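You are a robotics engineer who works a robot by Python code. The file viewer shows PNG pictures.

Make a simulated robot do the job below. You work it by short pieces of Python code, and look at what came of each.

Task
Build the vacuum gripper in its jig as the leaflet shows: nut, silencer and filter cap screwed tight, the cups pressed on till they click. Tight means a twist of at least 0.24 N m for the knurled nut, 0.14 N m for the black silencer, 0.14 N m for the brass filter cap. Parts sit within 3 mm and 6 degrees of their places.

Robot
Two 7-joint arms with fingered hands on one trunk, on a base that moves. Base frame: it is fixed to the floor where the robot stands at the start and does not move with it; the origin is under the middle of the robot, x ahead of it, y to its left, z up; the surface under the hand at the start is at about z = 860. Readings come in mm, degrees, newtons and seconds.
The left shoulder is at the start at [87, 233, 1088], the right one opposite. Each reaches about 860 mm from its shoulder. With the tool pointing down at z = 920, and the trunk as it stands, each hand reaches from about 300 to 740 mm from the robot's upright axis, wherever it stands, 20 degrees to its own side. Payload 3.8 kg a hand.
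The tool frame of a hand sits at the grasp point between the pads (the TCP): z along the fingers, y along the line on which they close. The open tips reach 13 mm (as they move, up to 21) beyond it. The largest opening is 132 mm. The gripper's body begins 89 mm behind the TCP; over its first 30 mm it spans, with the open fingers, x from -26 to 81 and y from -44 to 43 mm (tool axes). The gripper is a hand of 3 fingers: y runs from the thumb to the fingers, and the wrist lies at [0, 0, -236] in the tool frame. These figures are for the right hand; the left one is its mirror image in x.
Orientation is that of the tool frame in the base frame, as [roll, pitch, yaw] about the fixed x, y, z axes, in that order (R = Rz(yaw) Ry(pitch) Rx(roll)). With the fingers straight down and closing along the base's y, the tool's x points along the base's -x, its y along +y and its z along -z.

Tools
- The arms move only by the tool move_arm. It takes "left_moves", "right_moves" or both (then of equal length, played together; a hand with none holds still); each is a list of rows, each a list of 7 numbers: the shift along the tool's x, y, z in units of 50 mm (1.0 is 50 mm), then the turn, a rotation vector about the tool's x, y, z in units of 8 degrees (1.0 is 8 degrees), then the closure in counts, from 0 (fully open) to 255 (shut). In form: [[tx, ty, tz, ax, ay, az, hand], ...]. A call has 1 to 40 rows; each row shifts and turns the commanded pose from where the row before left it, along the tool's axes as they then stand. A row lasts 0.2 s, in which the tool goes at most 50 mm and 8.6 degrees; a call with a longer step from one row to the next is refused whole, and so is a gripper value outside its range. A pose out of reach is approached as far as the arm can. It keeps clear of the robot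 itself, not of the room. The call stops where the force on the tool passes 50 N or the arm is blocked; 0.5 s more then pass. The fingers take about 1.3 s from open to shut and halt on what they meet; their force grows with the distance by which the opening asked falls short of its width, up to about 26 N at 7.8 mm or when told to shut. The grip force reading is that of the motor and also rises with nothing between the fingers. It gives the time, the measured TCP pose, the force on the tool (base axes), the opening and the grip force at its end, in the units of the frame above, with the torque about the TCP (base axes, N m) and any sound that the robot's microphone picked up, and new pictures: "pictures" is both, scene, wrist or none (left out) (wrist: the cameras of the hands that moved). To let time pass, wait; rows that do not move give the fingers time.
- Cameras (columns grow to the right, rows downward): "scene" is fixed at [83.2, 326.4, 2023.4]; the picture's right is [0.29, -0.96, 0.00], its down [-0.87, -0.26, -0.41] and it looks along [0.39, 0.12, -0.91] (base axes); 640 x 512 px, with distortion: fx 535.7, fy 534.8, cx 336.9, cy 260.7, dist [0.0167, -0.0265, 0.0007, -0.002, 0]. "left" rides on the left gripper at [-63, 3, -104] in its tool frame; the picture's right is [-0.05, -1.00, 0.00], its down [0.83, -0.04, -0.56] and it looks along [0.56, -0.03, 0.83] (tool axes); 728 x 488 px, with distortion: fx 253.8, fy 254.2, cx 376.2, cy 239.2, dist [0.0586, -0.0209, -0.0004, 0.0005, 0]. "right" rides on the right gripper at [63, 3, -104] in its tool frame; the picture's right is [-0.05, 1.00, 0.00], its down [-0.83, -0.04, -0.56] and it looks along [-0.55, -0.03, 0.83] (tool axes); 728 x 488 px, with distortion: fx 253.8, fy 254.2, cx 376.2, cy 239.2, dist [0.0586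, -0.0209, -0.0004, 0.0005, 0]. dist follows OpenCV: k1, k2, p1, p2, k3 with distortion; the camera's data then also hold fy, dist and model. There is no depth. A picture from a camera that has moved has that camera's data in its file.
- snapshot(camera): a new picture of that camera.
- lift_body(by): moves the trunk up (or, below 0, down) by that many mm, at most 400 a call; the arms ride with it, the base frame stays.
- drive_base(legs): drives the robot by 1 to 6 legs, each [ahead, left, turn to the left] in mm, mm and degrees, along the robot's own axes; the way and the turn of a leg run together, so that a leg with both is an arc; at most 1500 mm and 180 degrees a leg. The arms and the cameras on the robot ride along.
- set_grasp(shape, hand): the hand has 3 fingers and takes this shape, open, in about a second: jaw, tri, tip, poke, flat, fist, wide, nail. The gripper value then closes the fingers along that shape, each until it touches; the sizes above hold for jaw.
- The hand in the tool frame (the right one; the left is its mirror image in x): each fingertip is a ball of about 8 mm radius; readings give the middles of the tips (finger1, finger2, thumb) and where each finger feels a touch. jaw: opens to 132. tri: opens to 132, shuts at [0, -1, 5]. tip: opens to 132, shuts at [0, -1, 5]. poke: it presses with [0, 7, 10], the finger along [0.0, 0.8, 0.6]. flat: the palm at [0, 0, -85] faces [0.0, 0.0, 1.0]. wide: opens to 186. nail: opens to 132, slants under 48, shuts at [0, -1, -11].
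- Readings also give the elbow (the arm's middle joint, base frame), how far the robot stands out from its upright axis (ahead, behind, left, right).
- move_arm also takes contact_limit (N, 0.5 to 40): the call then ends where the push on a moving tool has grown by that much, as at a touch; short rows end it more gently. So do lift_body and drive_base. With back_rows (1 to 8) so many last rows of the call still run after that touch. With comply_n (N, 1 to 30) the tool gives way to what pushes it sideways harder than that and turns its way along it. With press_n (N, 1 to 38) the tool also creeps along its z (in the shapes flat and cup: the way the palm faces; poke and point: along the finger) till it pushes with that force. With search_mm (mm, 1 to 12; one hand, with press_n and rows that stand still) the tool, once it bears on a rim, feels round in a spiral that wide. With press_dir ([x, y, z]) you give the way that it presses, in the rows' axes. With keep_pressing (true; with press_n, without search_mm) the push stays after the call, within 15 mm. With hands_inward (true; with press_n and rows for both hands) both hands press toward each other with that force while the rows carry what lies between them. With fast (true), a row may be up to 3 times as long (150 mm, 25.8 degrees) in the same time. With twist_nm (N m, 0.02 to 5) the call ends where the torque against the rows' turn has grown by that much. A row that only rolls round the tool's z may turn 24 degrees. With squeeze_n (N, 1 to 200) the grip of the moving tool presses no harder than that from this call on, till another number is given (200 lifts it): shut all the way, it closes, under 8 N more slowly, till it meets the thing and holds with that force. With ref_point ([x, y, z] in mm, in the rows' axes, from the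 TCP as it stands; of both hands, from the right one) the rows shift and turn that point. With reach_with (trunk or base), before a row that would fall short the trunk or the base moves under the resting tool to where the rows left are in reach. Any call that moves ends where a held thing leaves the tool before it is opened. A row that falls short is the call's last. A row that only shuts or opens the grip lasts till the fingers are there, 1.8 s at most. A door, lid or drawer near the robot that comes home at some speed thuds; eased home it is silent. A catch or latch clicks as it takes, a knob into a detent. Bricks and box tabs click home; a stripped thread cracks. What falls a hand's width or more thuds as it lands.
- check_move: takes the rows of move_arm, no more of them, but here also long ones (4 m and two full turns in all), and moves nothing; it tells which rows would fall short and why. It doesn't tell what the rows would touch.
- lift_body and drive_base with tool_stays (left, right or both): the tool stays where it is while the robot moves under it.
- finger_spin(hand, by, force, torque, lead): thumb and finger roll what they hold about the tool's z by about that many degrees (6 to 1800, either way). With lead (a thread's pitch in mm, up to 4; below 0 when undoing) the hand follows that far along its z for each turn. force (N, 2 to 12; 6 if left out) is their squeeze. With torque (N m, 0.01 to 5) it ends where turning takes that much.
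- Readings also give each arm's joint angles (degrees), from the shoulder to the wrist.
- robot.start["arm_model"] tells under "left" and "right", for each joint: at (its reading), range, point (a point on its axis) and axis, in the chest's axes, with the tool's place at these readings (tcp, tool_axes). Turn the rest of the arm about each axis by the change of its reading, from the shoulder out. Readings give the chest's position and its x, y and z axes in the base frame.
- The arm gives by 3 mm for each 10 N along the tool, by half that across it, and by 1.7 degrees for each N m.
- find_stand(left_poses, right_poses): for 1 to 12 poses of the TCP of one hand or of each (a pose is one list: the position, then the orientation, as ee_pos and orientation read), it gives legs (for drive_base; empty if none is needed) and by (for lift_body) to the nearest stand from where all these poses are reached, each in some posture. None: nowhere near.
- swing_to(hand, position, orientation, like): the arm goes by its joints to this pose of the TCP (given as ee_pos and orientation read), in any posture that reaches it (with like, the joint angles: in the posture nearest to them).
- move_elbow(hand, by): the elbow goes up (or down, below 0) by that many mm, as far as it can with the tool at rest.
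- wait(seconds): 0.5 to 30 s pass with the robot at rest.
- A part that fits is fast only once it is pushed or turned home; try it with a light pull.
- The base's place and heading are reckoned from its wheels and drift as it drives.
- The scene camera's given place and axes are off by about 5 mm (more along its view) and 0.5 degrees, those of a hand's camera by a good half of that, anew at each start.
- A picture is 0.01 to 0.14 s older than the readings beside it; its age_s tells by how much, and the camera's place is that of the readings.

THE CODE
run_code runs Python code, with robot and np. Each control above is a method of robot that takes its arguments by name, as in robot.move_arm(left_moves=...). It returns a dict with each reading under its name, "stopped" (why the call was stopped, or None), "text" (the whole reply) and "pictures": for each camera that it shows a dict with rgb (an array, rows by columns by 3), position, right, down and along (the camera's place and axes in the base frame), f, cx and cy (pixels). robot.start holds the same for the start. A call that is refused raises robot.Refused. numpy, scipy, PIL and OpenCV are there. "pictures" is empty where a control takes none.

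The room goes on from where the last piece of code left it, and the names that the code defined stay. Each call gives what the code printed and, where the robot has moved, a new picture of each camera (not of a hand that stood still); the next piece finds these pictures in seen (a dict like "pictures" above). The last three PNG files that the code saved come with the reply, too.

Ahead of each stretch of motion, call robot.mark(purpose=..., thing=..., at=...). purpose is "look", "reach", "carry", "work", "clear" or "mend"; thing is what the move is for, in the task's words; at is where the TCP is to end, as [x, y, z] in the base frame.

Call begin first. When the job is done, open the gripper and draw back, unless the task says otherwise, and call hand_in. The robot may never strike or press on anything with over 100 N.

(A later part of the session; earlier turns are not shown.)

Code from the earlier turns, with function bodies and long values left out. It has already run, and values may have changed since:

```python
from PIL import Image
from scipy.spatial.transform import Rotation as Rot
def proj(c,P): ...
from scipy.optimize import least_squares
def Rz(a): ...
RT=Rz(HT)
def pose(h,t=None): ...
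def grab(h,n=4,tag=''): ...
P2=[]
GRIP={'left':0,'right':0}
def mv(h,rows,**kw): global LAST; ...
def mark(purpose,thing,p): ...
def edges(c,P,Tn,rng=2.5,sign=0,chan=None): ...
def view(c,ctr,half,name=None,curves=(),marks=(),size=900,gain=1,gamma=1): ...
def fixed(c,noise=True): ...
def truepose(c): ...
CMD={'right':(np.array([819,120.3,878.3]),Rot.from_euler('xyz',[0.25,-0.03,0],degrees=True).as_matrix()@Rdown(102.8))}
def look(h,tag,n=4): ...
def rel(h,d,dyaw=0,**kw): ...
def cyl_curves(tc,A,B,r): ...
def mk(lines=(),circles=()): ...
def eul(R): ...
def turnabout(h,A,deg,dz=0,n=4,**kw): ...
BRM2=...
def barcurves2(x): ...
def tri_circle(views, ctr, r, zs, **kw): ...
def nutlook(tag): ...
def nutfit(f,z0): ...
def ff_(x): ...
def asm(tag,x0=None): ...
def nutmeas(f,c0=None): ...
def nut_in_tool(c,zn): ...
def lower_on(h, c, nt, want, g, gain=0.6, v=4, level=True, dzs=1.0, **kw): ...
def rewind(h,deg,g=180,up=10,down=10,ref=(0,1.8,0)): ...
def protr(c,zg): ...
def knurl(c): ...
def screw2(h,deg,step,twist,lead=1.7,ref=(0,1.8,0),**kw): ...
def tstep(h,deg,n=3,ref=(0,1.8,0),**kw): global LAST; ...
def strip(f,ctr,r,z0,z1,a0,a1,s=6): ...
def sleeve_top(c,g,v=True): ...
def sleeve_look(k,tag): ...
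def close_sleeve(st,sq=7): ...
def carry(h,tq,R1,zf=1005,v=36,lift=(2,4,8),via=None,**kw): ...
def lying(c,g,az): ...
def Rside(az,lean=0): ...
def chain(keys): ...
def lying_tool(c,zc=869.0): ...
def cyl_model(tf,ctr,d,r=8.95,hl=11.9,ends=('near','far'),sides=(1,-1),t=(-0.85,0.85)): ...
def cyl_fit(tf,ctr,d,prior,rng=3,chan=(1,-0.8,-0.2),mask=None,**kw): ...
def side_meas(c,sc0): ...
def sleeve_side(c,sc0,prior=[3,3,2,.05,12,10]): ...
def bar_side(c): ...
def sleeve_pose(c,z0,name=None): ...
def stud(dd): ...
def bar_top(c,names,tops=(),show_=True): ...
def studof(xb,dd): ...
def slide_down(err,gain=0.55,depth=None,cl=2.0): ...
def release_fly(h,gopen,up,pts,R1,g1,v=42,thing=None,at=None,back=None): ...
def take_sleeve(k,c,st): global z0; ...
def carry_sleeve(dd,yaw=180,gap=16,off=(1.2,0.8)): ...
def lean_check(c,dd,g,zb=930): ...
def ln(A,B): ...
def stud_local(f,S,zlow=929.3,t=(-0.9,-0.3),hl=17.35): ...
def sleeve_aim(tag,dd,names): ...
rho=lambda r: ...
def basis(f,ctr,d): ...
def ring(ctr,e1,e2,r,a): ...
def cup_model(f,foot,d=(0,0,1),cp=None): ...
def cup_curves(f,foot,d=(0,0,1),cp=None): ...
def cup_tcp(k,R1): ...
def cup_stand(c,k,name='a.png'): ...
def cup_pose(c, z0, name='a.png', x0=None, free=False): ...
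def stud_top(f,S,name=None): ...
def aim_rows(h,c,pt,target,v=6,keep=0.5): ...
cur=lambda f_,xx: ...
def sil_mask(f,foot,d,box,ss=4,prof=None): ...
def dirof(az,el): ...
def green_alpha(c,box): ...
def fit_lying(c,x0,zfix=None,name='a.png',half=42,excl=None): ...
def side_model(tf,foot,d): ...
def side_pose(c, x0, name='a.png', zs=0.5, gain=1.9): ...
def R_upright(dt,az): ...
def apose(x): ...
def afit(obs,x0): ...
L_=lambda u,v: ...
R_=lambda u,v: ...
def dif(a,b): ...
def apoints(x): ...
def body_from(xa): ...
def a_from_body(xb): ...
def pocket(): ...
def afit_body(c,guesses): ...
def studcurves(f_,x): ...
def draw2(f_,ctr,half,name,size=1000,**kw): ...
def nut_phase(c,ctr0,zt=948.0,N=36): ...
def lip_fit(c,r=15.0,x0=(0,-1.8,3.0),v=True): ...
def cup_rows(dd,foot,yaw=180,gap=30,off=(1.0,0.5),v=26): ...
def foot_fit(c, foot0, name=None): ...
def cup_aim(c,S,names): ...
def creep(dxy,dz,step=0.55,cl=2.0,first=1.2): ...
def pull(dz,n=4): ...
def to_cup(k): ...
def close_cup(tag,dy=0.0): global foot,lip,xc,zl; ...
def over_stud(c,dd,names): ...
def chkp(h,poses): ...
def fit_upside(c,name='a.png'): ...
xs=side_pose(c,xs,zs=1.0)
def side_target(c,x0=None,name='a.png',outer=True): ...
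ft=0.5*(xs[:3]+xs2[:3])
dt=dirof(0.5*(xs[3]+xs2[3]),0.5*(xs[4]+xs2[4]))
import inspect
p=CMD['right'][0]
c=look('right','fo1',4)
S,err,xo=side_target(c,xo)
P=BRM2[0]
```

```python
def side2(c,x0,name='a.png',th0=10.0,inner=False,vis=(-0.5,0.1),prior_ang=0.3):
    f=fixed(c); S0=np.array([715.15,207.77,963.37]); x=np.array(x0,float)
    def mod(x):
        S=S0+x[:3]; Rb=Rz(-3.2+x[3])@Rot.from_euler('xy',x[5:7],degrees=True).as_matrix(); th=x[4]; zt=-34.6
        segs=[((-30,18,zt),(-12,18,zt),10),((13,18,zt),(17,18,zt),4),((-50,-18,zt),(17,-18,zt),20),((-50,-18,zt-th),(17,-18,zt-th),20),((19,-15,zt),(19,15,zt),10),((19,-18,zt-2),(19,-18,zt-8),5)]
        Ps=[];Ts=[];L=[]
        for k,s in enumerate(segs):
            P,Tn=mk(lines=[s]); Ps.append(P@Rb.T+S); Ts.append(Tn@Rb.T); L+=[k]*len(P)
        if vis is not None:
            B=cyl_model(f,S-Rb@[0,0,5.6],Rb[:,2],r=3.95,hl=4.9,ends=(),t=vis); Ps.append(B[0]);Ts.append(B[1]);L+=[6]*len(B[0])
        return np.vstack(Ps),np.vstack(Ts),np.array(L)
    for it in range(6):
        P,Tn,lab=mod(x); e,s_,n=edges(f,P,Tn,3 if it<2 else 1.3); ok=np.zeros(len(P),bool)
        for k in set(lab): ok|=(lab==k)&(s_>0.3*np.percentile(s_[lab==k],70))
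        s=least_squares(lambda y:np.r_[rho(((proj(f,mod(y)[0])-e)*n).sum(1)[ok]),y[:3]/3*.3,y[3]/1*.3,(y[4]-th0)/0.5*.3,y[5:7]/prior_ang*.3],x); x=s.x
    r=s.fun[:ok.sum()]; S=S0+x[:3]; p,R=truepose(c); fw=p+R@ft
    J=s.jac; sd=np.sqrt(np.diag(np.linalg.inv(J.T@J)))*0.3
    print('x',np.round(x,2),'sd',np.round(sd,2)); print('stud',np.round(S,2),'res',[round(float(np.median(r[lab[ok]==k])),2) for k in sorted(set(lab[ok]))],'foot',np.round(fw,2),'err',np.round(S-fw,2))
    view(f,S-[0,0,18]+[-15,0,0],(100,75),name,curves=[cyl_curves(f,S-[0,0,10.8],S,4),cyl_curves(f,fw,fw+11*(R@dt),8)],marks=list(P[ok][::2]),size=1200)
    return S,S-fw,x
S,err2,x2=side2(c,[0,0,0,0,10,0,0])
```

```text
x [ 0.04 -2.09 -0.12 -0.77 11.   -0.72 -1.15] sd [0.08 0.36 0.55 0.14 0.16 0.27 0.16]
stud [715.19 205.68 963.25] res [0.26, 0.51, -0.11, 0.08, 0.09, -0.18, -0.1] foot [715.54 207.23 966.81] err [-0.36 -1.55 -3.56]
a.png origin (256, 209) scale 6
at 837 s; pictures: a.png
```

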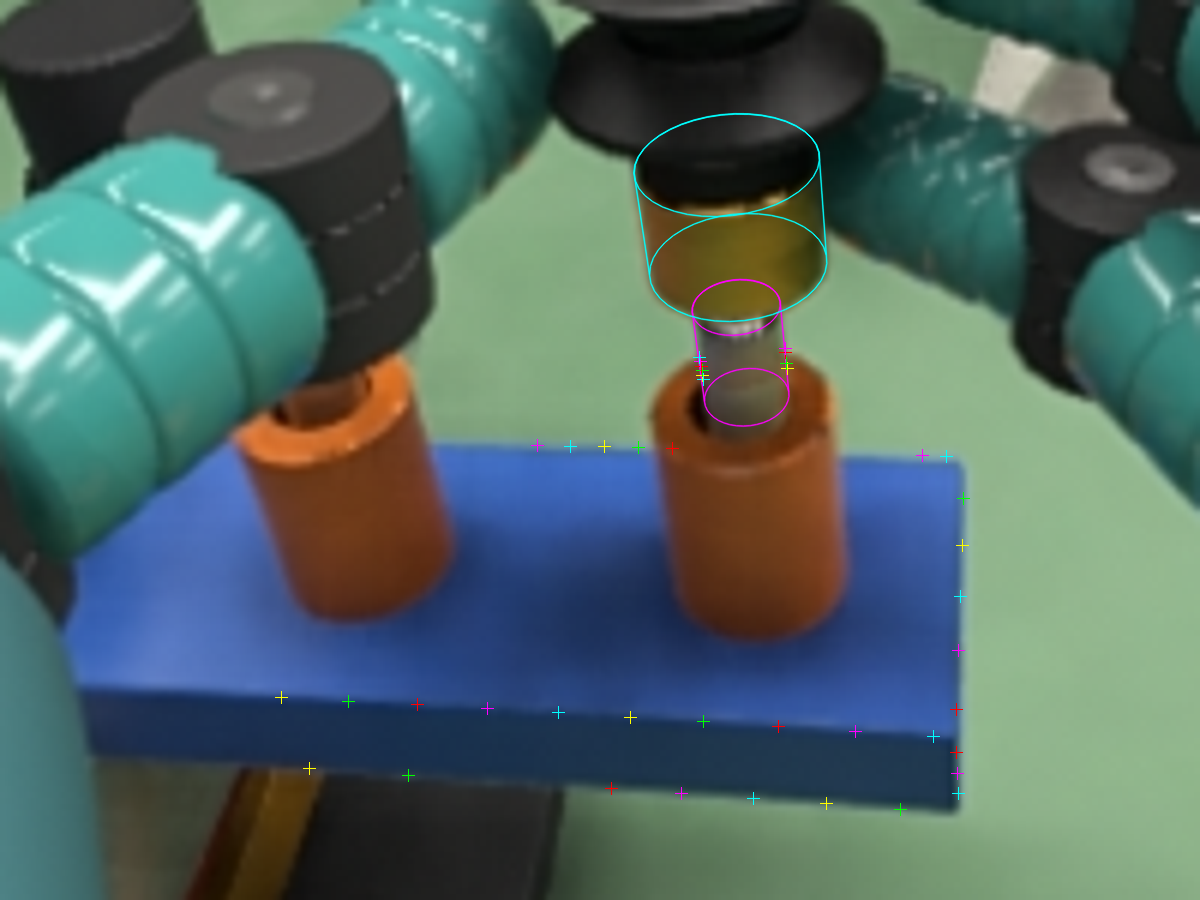

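```python
cs=grab('scene',8,'fo1s'); fs=fixed(cs)
p,R=truepose(c); fw=p+R@ft
I=view(fs,fw+[-20,0,10],(32,32),'a.png',size=1000,gain=1.3,gamma=0.8)
I=view(fs,fw+[-20,0,10],(32,32),'b.png',curves=cup_curves(fs,fw),size=1000,gain=1.3,gamma=0.8)
```

```text
a.png origin (303, 226) scale 16
b.png origin (303, 226) scale 16
at 837 s; pictures: a.png, b.png
```

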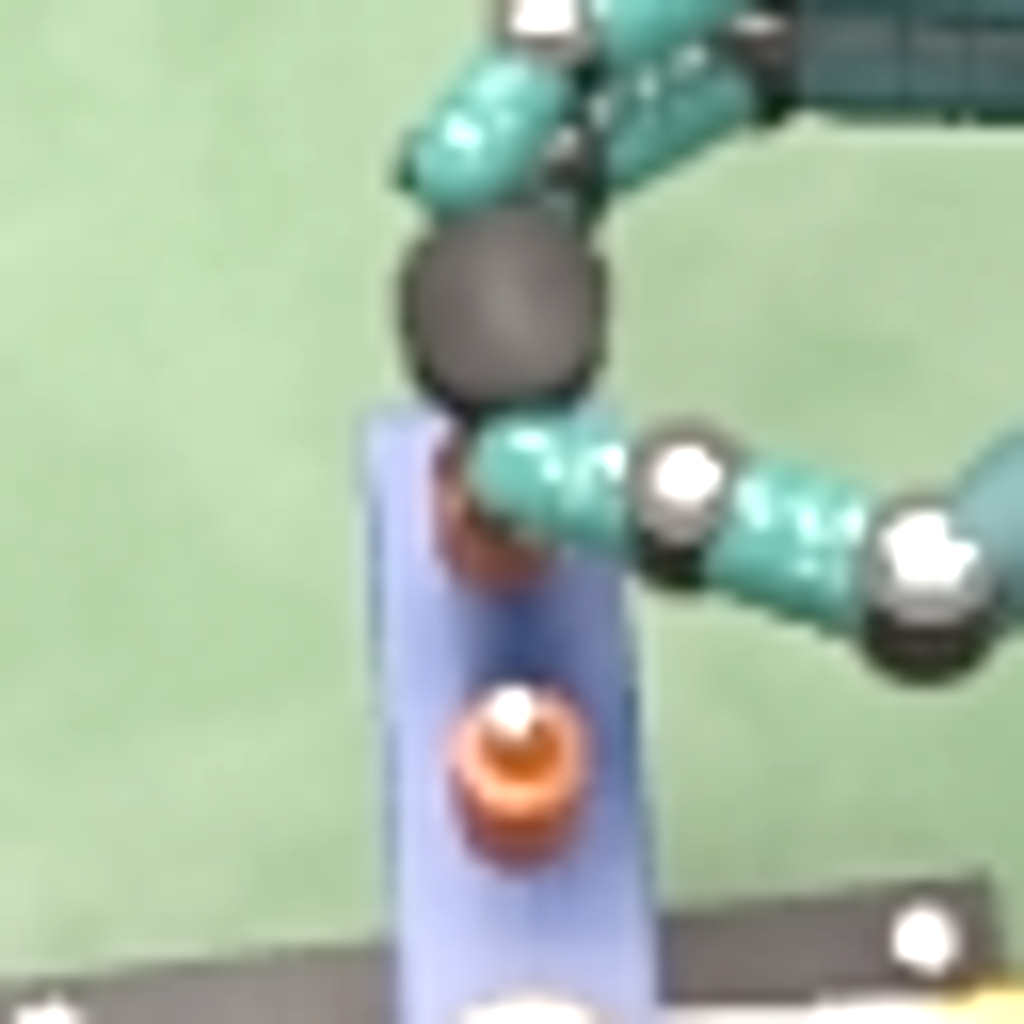

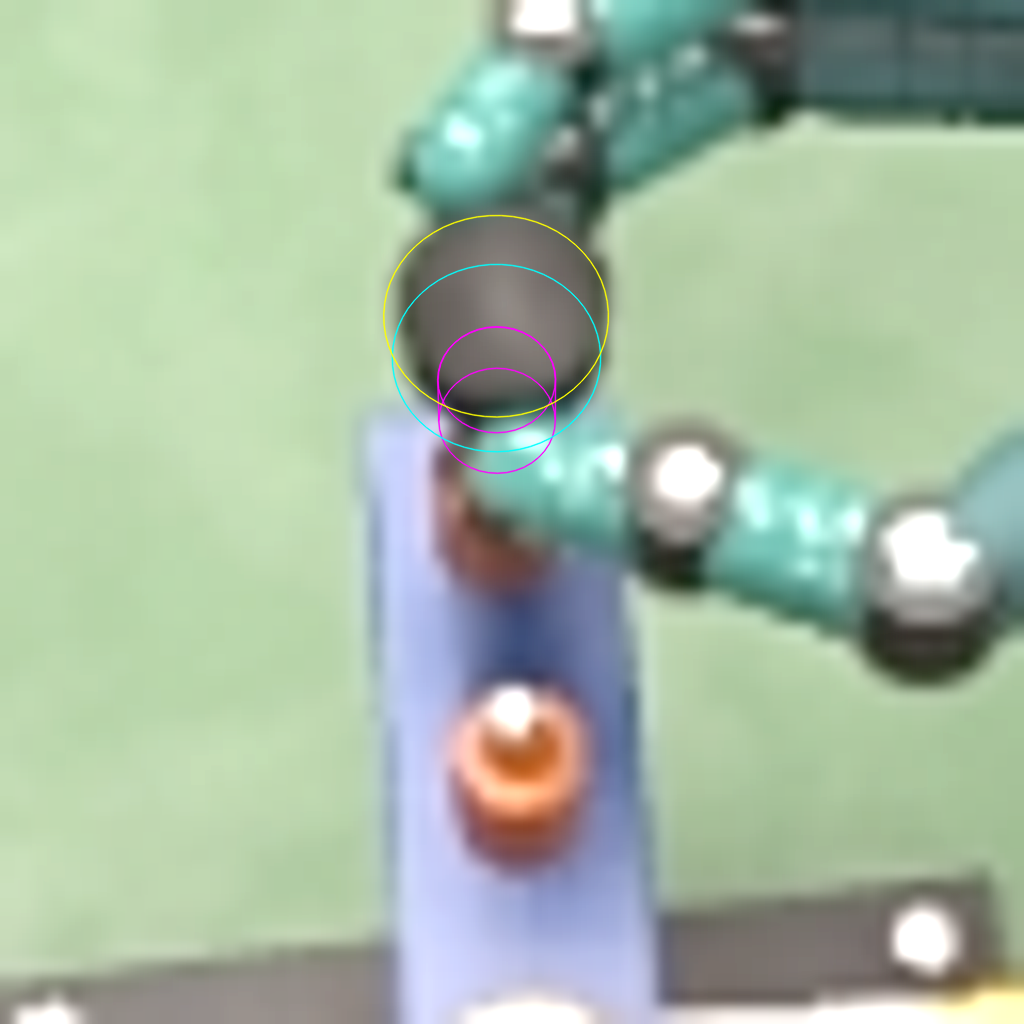

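```python
def scene_rel(cs,zl,guess,dd=96):
    fs=fixed(cs); x=np.array(guess,float)
    a=np.r_[np.linspace(55,125,12),np.linspace(-125,-55,12)]
    for it in range(5):
        P,Tn=mk(circles=[((x[0],x[1],zl),x[2],12,(60,130)),((x[0],x[1],zl),x[2],12,(-125,-55))])
        e,s_,n=edges(fs,P,Tn,1.5); ok=s_>8
        s=least_squares(lambda y:np.r_[((proj(fs,mk(circles=[((y[0],y[1],zl),y[2],12,(60,130)),((y[0],y[1],zl),y[2],12,(-125,-55))])[0])-e)*n).sum(1)[ok],(y[0]-guess[0])*0.1],x); x=s.x
    print('lip',np.round(x,2),np.median(np.abs(s.fun)))
    # bar side edges
    out=[]
    for ch in [(0,-1,1),None]:
        y=np.array([0,0,18.])
        def mod(y):
            Rb=Rz(-3.2+y[1]); P,Tn=mk(lines=[((35,y[2],0),(108,y[2],0),40),((35,-y[2],0),(84,-y[2],0),30),((-110,y[2],0),(-40,y[2],0),30),((-110,-y[2],0),(-40,-y[2],0),30)])
            return P@Rb.T+[620.3,213.6+y[0],928.8],Tn@Rb.T
        for it in range(4):
            P,Tn=mod(y); e,s_,n=edges(fs,P,Tn,1.5,chan=ch); ok=s_>3
            s=least_squares(lambda z:rho(((proj(fs,mod(z)[0])-e)*n).sum(1)[ok]),y); y=s.x
        print('bar',ch,np.round(y,2),'U at stud',213.6+y[0]+dd*np.sin(np.radians(-3.2+y[1])),np.median(np.abs(s.fun)))
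    return x
scene_rel(cs,fw[2]+32.8,[716,206.5,14.5])
for q in P2[-8:]: print(q['cam'],q['tag'])
cprev=[q for q in P2 if q['cam']=='right'][-2]
_=side2(cprev,[0,0,0,0,11,0,0],name='a.png',th0=11,vis=(-0.5,0.7))
_=side2(c,[0,0,0,0,11,0,0],name='b.png',th0=11)
```

```text
lip [715.89 206.16  14.9 ] 0.2063040033046443
bar (0, -1, 1) [-1.07  0.04 18.43] U at stud 207.23811890942375 0.10595435177657653
bar None [-1.5  -0.35 17.31] U at stud 206.15064646436264 0.18641009555167704
right laid down
right hover lying cup B
right at lying cup B
right lying cup gripped B
right lying cup gripped B2
right cup0 side over B
right fo1
scene fo1s
x [ 0.07 -0.65  0.96 -0.51 11.37 -0.4  -1.19] sd [0.07 0.33 0.59 0.14 0.18 0.27 0.15]
stud [715.22 207.12 964.33] res [0.1, 0.32, -0.1, 0.03, 0.29, -0.1, -0.15] foot [715.97 206.65 984.87] err [ -0.75   0.47 -20.54]
a.png origin (259, 227) scale 6
x [ 0.01 -1.91 -0.4  -0.81 11.1  -0.59 -1.18] sd [0.07 0.35 0.55 0.14 0.16 0.27 0.16]
stud [715.16 205.86 962.97] res [0.27, 0.51, -0.09, 0.01, 0.1, -0.19, -0.1] foot [715.54 207.23 966.81] err [-0.38 -1.37 -3.84]
b.png origin (256, 209) scale 6
at 837 s; pictures: a.png, b.png
```

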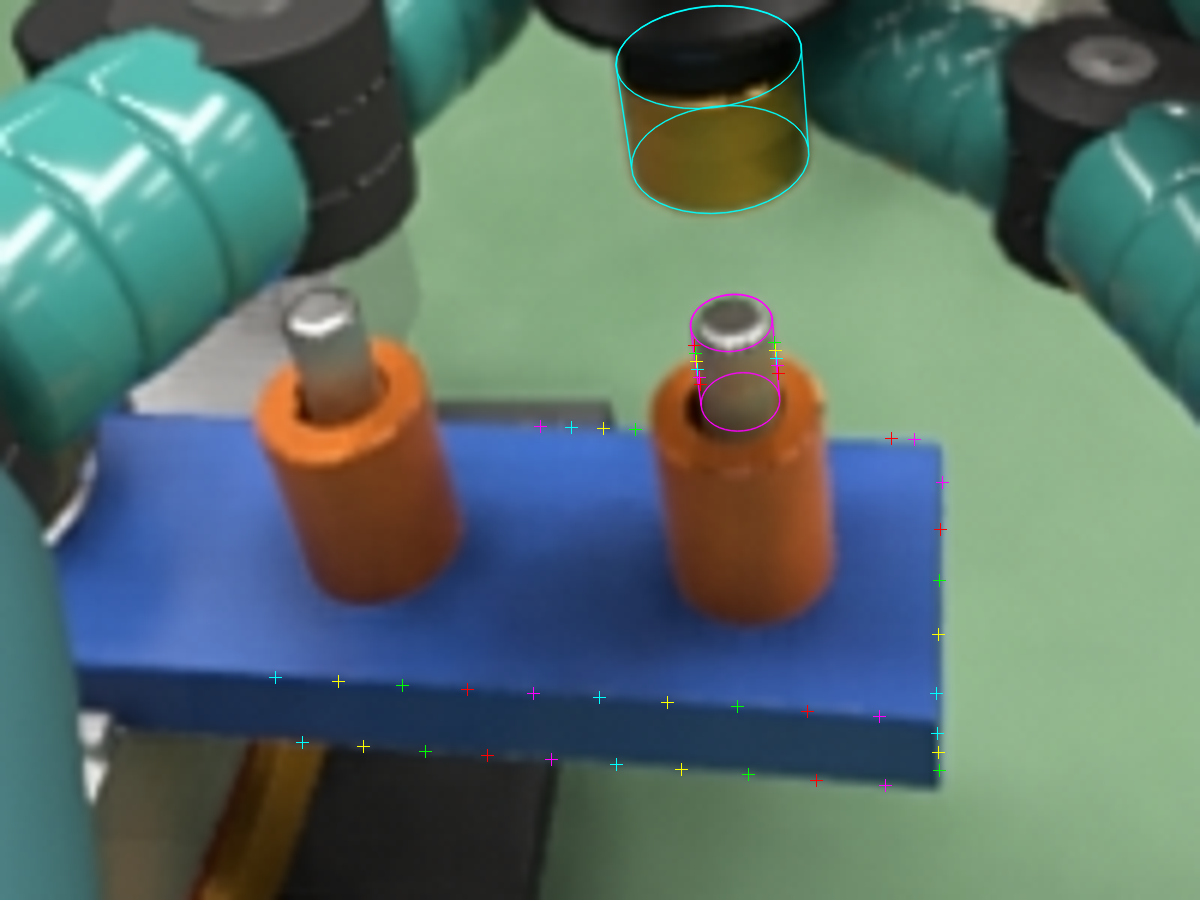

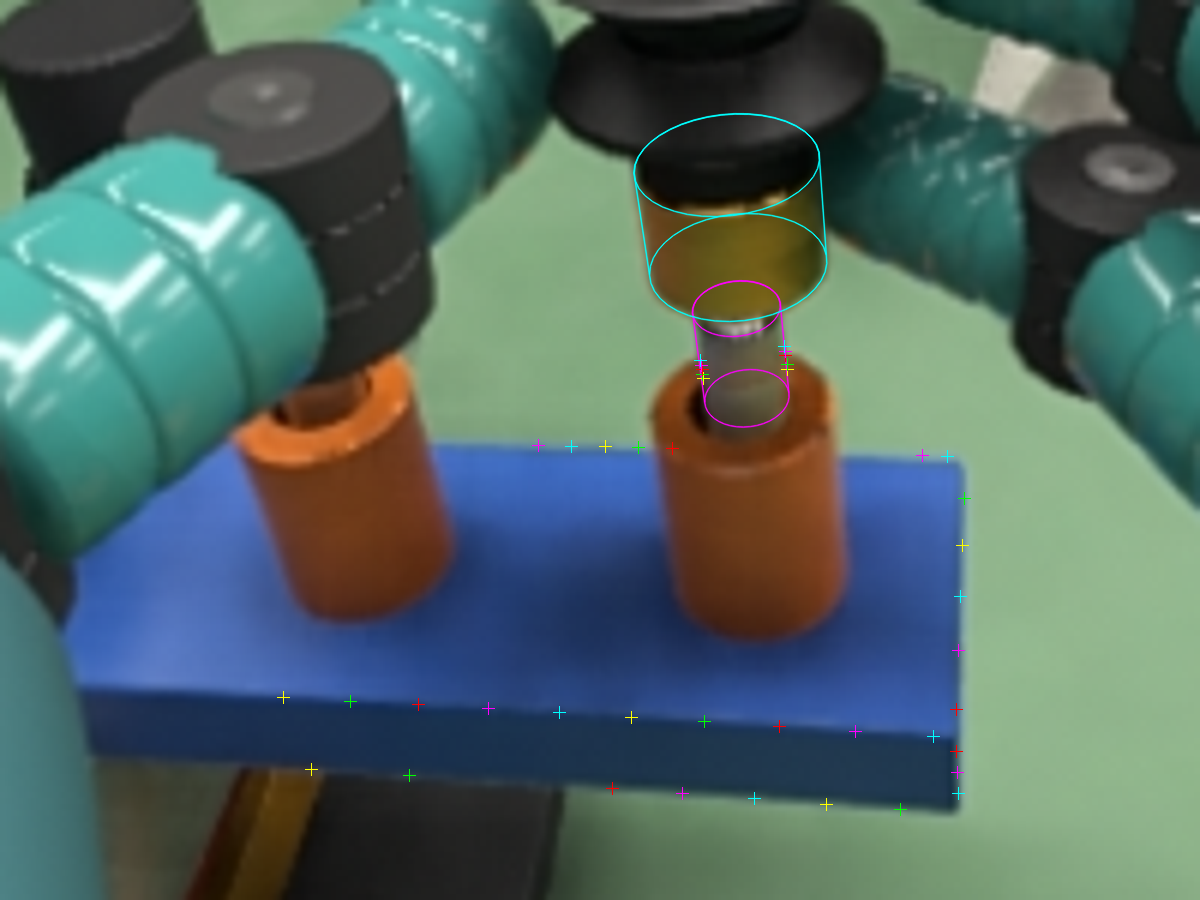

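```python
mark('work','cup',CMD['right'][0]+[-0.35,-0.6,-14])
t=creep([-0.35,-0.6],13.0,step=0.55,cl=1.5)
c=look('right','fo2',4)
S,err2,x2=side2(c,x2,th0=11,vis=None)
```

```text
right p [717.69 202.28 985.5 ] yaw 11.0 tilt [-4.91 85.08] F [ 1.09 -0.27  0.7 ] M [-0.01  0.01 -0.01] w 23.6 gf 3.0 stop: stopped in row 10 (right hand): the force on the tool changed by as much as was asked; the commanded pose now lies on the row's line, as far along as the tool got
   > right_touch: [[10.7, 12.3, 4.4], [-10.1, 6.8, 3.3], [0.8, -15.5, 3.9]]
   > right joints allow a turn about the tool's z of: [180.0, -190.0]
   > stopped in row 10 (right hand): the force on the tool changed by as much as was asked; the commanded pose now lies on the row's line, as far along as the tool got
   tips [[12.3, 19.1, 4.8], [-12.2, 12.8, 5.3], [0.5, -23.2, 4.0]] q [50.8, 37.8, -36.6, 78.2, 139.7, -51.3, 6.6]
[]
look fo2 [717.9  202.77 984.88] 11.09 [-4.91 85.08] vs cmd [ 0.21  0.49 -0.62] [ 0.24  0.04 -0.1 ]
x [ 1.38  0.3  -0.37 -0.15 11.59 -0.13 -0.24] sd [0.14 0.42 0.62 0.19 0.18 0.28 0.23]
stud [716.53 208.07 963.  ] res [0.12, -0.12, -0.01, -0.01, 0.17, 0.29] foot [715.88 206.53 963.98] err [ 0.65  1.53 -0.98]
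a.png origin (258, 202) scale 6
at 840 s; pictures: scene, right, a.png
```

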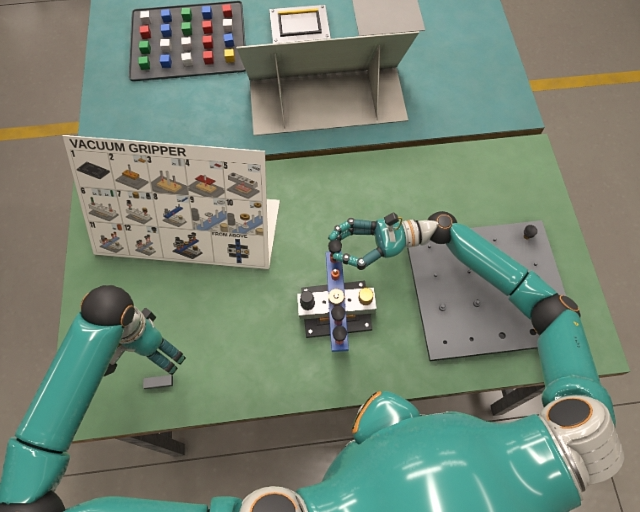

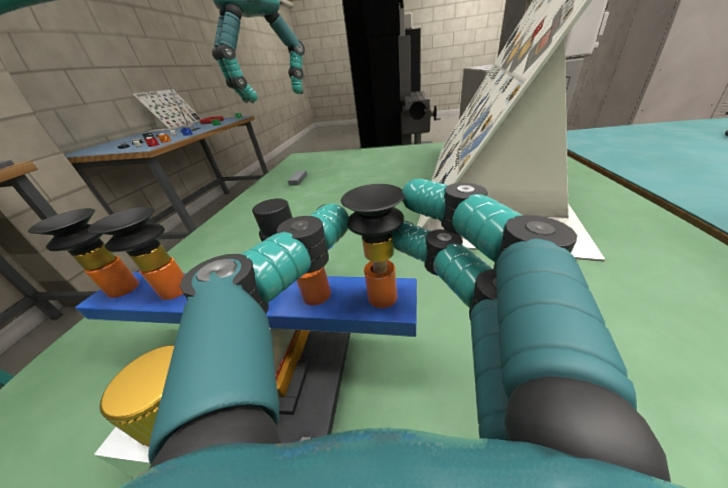

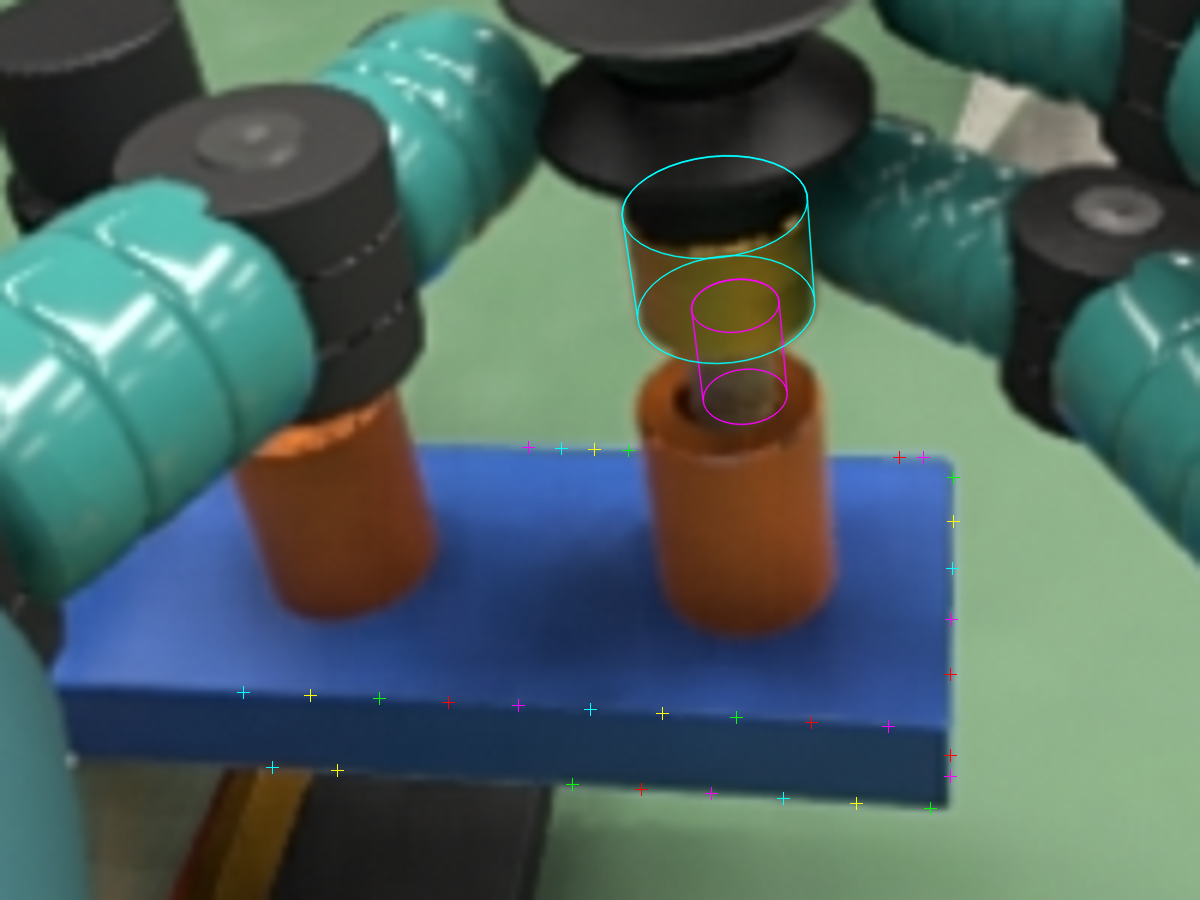

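```python
t=robot.wait(seconds=0.6); LAST=t
print('mean F',np.round(RT.T@np.array(t['right_mean force']),2), [ (k,v) for k,v in t.items() if 'torque' in k and 'right' in k])
cA=[q for q in P2 if q['tag']=='fo1'][0]
xs1=side_pose(cA,np.r_[ft,0,0] if False else xs if 'xs' in globals() and len(np.atleast_1d(xs))==5 else np.r_[ft,0,0],name=None) if False else None
print(dt)
cs2=grab('scene',8,'fo2s')
scene_rel(cs2,964+32.8,[716,206.5,14.5])
A=np.hstack([cA['rgb'][170:350,20:200],c['rgb'][170:350,20:200]])
B=np.hstack([cA['rgb'][170:350,290:470],c['rgb'][170:350,290:470]])
Image.fromarray(np.vstack([A,B])).resize((1440,1440),Image.BICUBIC).save('a.png')
```

```text
mean F [-0.04  0.15  0.87] []
[ 1.   -0.05 -0.  ]
lip [715.42 204.93  15.08] 0.11272081390488838
bar (0, -1, 1) [-1.02  0.06 18.4 ] U at stud 207.31134442304338 0.10172493126560334
bar None [-1.5  -0.37 17.35] U at stud 206.1209873743958 0.18725116778735268
at 840 s; pictures: scene, a.png
```

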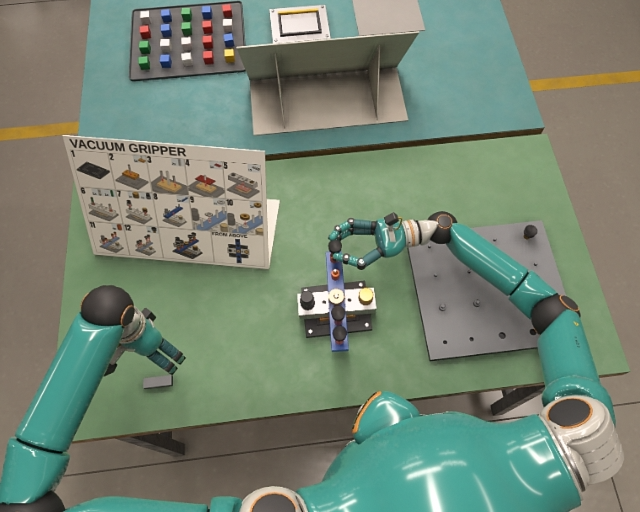

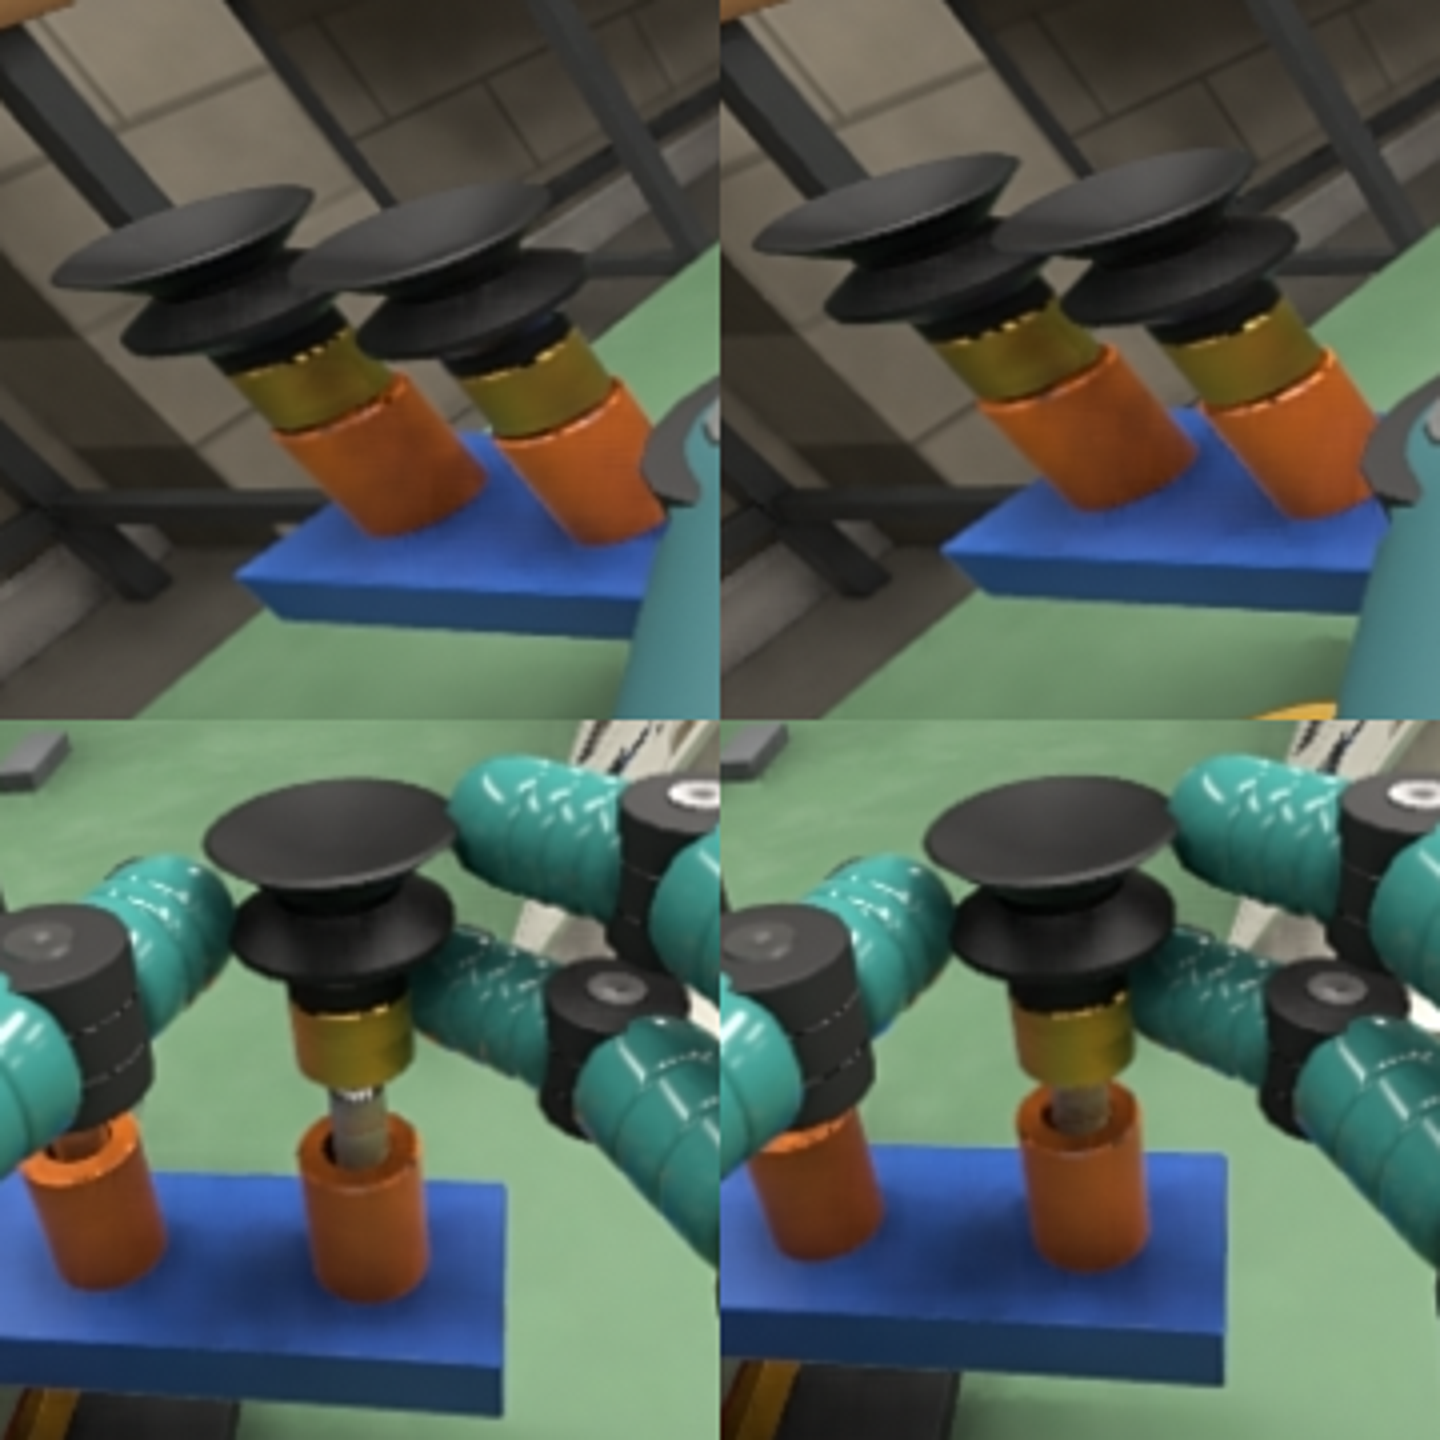

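```python
p0,R0=CMD['right']
def wrow(d,g=255): return [float(v) for v in R0.T@np.array(d,float)/50]+[0,0,0,g]
rows=[wrow([0.1,0.6,0.3]),wrow([0.1,0.6,0]),wrow([0.05,0.35,0]),wrow([0,0,-0.3])]+[wrow([0,0,-0.5])]*18
t=mv('right',rows,contact_limit=1.5); CMD['right']=(pose('right')[0],R0)
print([l for l in t['text'].split('\n') if 'heard' in l])
c=look('right','fo3',4)
S,err2,x2=side2(c,x2,th0=11,vis=None)
cs2=grab('scene',8,'fo3s'); scene_rel(cs2,(S-err2)[2]+32.8,[716,206.5,14.9])
```

```text
right p [717.69 203.26 976.1 ] yaw 11.1 tilt [-4.81 85.18] F [-0.68  0.2   0.7 ] M [ 0.02 -0.01 -0.02] w 23.4 gf 3.2 stop: None
   > right_touch: [[11.1, 12.7, 5.2], [-9.7, 7.0, 4.7], [0.5, -16.3, 3.7]]
   > right joints allow a turn about the tool's z of: [180.0, -190.0]
   tips [[12.3, 19.1, 4.8], [-12.2, 12.8, 5.3], [0.5, -23.2, 4.0]] q [50.4, 37.0, -36.5, 77.1, 139.4, -51.8, 5.7]
[]
look fo3 [717.69 203.29 976.13] 9.87 [-4.83 85.16] vs cmd [-0.01  0.02  0.03] [ 0.28  0.12 -0.18]
x [ 1.43 -0.98 -0.99 -0.14 11.64 -0.13  0.11] sd [0.13 0.43 0.6  0.18 0.18 0.28 0.22]
stud [716.58 206.79 962.38] res [-0.1, 0.14, -0.0, -0.01, 0.01, 0.1] foot [715.64 207.07 955.24] err [ 0.94 -0.29  7.14]
a.png origin (256, 194) scale 6
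lip [714.69 206.47  14.91] 0.22244815935948165
bar (0, -1, 1) [-1.07 -0.07 18.39] U at stud 207.05607946750763 0.10294504704771305
bar None [-1.5  -0.52 17.28] U at stud 205.87799177949432 0.19016610470652354
at 845 s; pictures: scene, right, a.png
```

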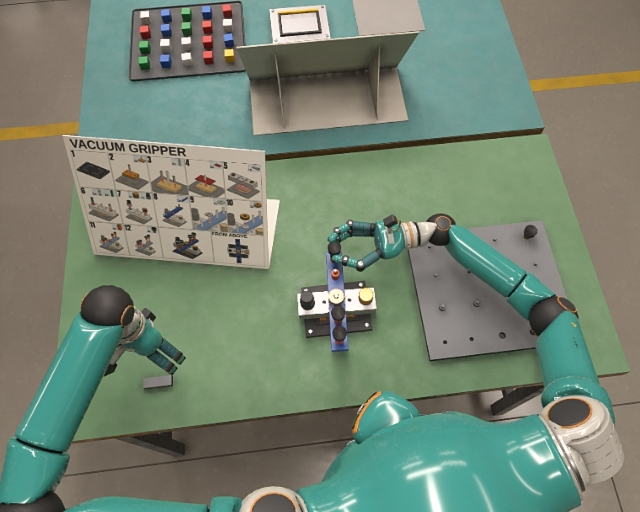

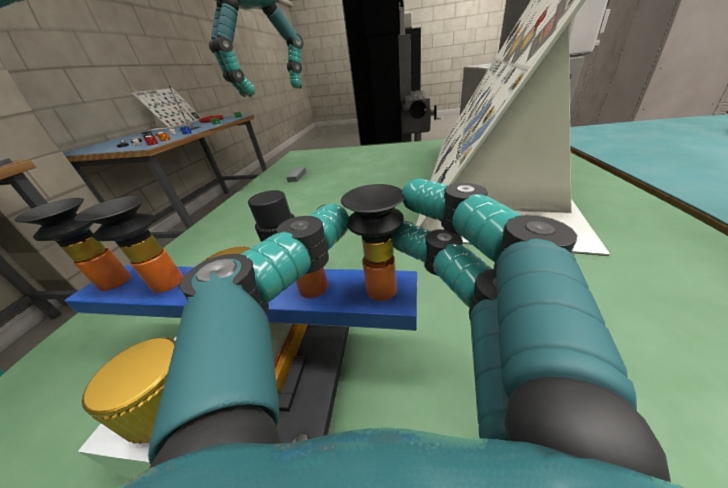

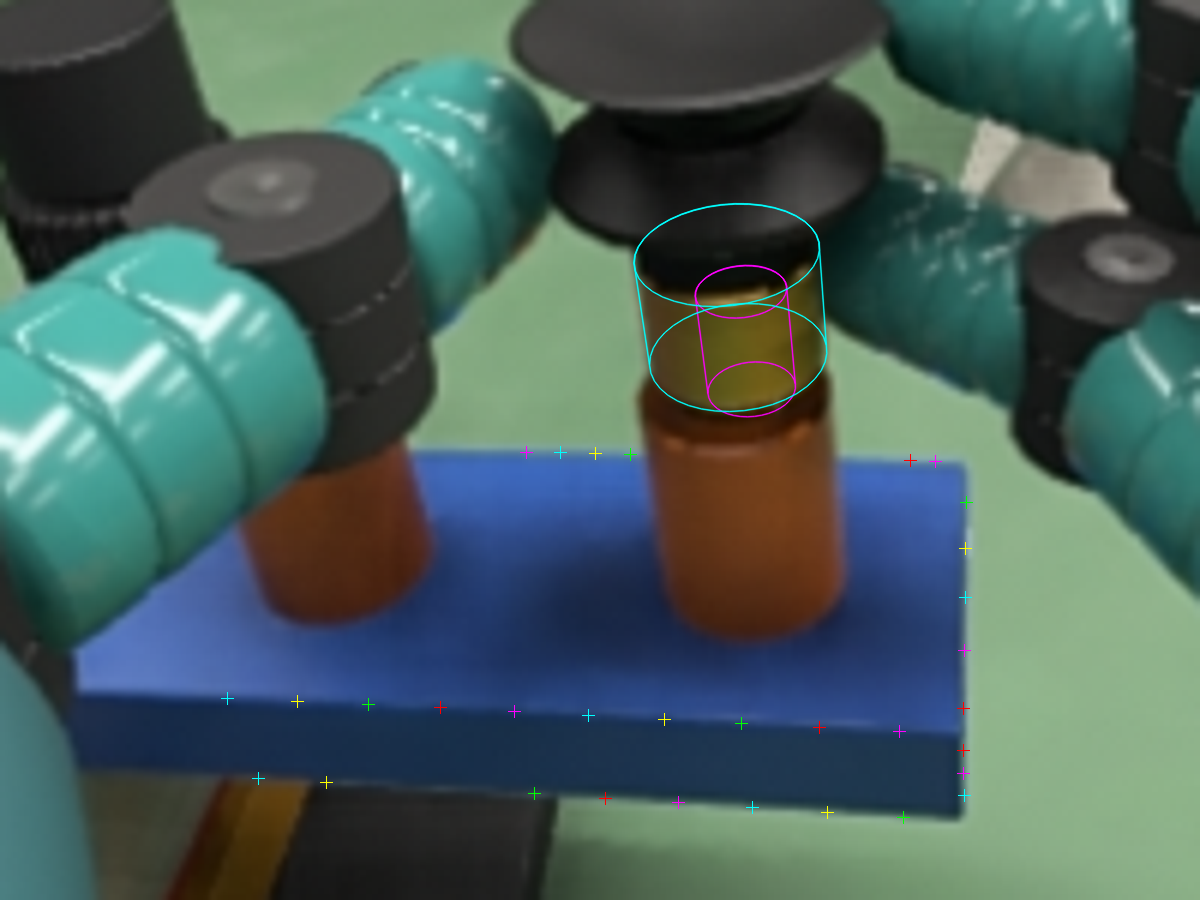

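```python
t=creep([0.1,0],4.4,step=0.4,cl=5,first=0.8)
c=look('right','fo4',4)
S,err2,x2=side2(c,x2,th0=11,vis=None)
```

```text
right p [715.99 204.36 972.6 ] yaw 10.2 tilt [-4.91 85.09] F [-0.01  0.22  2.4 ] M [0.04 0.   0.01] w 24.0 gf 4.0 stop: None
   > right_touch: [[11.4, 12.2, 5.4], [-12.1, 6.1, 3.9], [-0.1, -16.0, 4.2]]
   > right joints allow a turn about the tool's z of: [180.0, -190.0]
   > heard: snap
   tips [[12.3, 19.1, 4.8], [-12.2, 12.8, 5.3], [0.5, -23.2, 4.0]] q [50.2, 36.5, -36.4, 76.4, 139.3, -52.2, 5.0]
['heard: snap']
look fo4 [716.72 204.58 971.77] 10.21 [-4.9 85.1] vs cmd [-1.07  1.31  0.07] [ 0.27  0.07 -0.11]
x [ 0.29 -0.22 -0.98 -0.3  11.63 -0.14 -0.12] sd [0.13 0.44 0.59 0.19 0.17 0.28 0.22]
stud [715.44 207.55 962.39] res [0.09, -0.09, -0.0, -0.0, 0.1, 0.19] foot [714.69 208.36 950.87] err [ 0.75 -0.8  11.52]
a.png origin (254, 188) scale 6
at 847 s; pictures: scene, right, a.png
```

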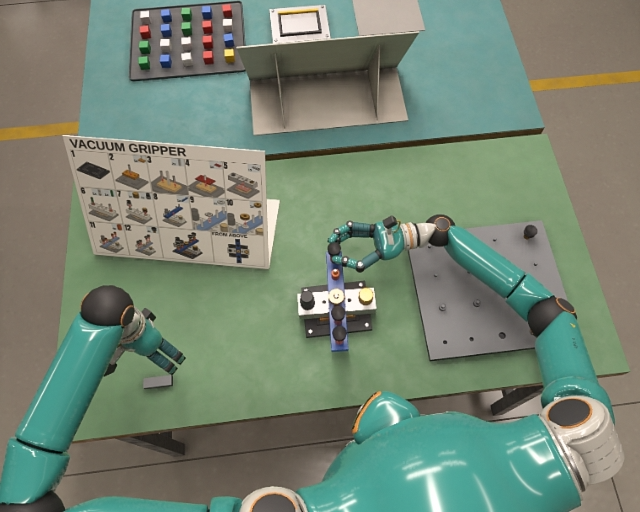

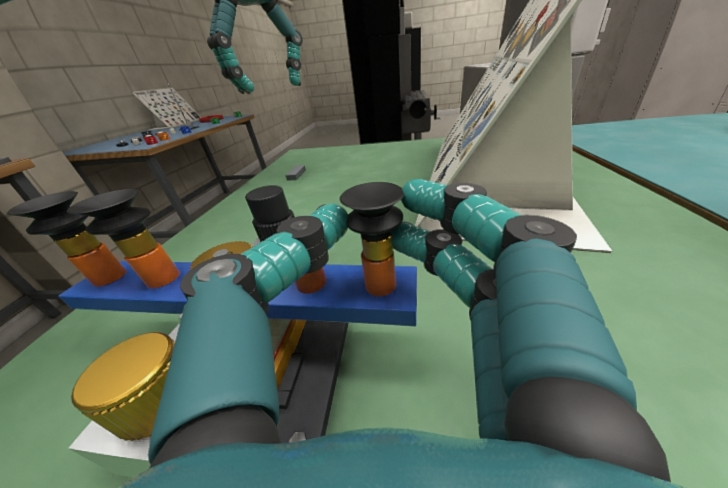

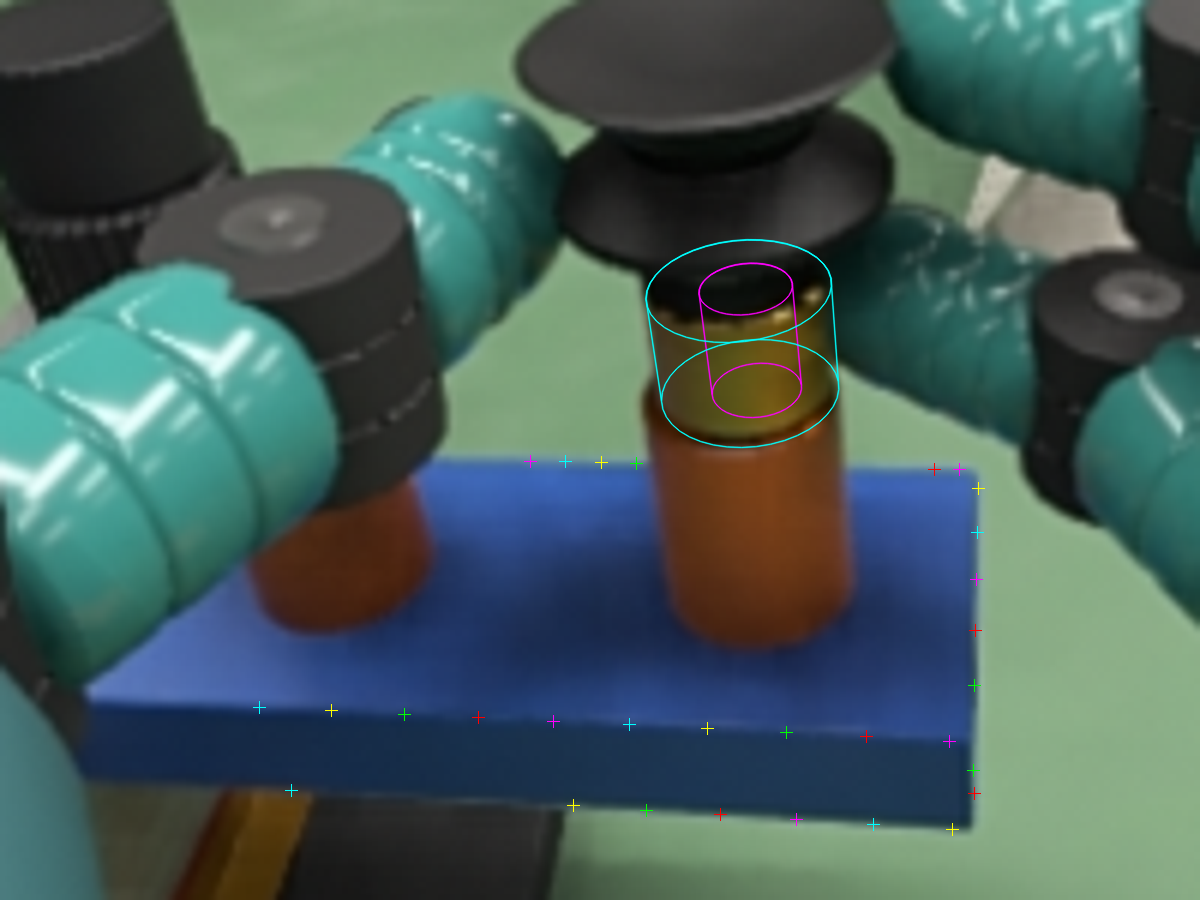

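```python
t=pull(3.6)
c=look('right','fo5',4)
S,err2,x2=side2(c,x2,th0=11,vis=None)
print(t['text'])
```

```text
right p [717.68 203.49 975.2 ] yaw 13.1 tilt [-5.01 84.98] F [-1.44  0.21 -5.  ] M [-0.02 -0.01  0.01] w 22.2 gf 4.2 stop: None
   > right_touch: [[11.3, 12.5, 5.0], [-7.5, 8.4, 4.0], [0.3, -16.1, 3.6]]
   > right joints allow a turn about the tool's z of: [180.0, -190.0]
   tips [[12.3, 19.1, 4.8], [-12.2, 12.8, 5.3], [0.0, -23.6, 3.3]] q [50.3, 36.8, -36.4, 77.1, 139.1, -51.9, 5.6]
mean [-0.84 -0.12 -4.39] []
look fo5 [717.52 204.45 974.71] 12.79 [-4.96 85.02] vs cmd [-0.27  1.19 -0.59] [ 0.15  0.08 -0.05]
x [ 1.09 -0.13 -0.03 -0.1  11.63 -0.13 -0.18] sd [0.14 0.43 0.59 0.19 0.18 0.28 0.23]
stud [716.24 207.64 963.34] res [0.09, -0.06, -0.0, 0.0, 0.1, 0.33] foot [715.48 208.18 953.81] err [ 0.75 -0.54  9.52]
a.png origin (255, 191) scale 6
clock: 848.7
left_ee_pos: [240.9, 733.8, 1031.4]
left_orientation: [-179.5, 0.0, -15.7]
left_ft_force: [0.0, -0.3, 0.1]
left_mean force: [0.02, -0.09, 0.37]
left_moment: [0.0, -0.04, -0.01]
left_gripper_width: 68.7
left_grip_force: 0.1
left_shape: jaw
left_fingertips: [[-12.4, 43.0, 5.3], [12.5, 42.3, 5.4], [0.3, -43.5, 3.8]]
left_joint angles: [68.0, 94.3, -45.5, 109.8, 101.7, -94.8, -104.4]
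left_elbow: [-57.6, 708.8, 1235.6]
right_ee_pos: [571.2, 479.8, 975.2]
right_orientation: [-98.1, -87.3, 37.3]
right_ft_force: [-1.4, -0.4, -5.0]
right_mean force: [-0.72, -0.45, -4.39]
right_moment: [-0.01, -0.02, 0.01]
right_gripper_width: 22.2
right_grip_force: 4.2
right_shape: tip
right_fingertips: [[12.3, 19.1, 4.8], [-12.2, 12.8, 5.3], [0.0, -23.6, 3.3]]
right_touch: [[11.3, 12.5, 5.0], [-7.5, 8.4, 4.0], [0.3, -16.1, 3.6]]
right_joint angles: [50.3, 36.8, -36.4, 77.1, 139.1, -51.9, 5.6]
right_elbow: [548.3, 8.3, 984.7]
right joints allow a turn about the tool's z of: [180.0, -190.0]
trunk travel left (down, up): [-469.0, 13.0]
robot x, y, heading: [127.0, 185.0, 33.7]
stands out: [590.0, 280.0, 610.0, 462.0]
chest position: [122.2, 180.1, 1172.3]
chest axes: [[0.8162, 0.5475, -0.1848], [-0.5571, 0.8305, 0.0], [0.1534, 0.1029, 0.9828]]
at 849 s; pictures: scene, a.png
```

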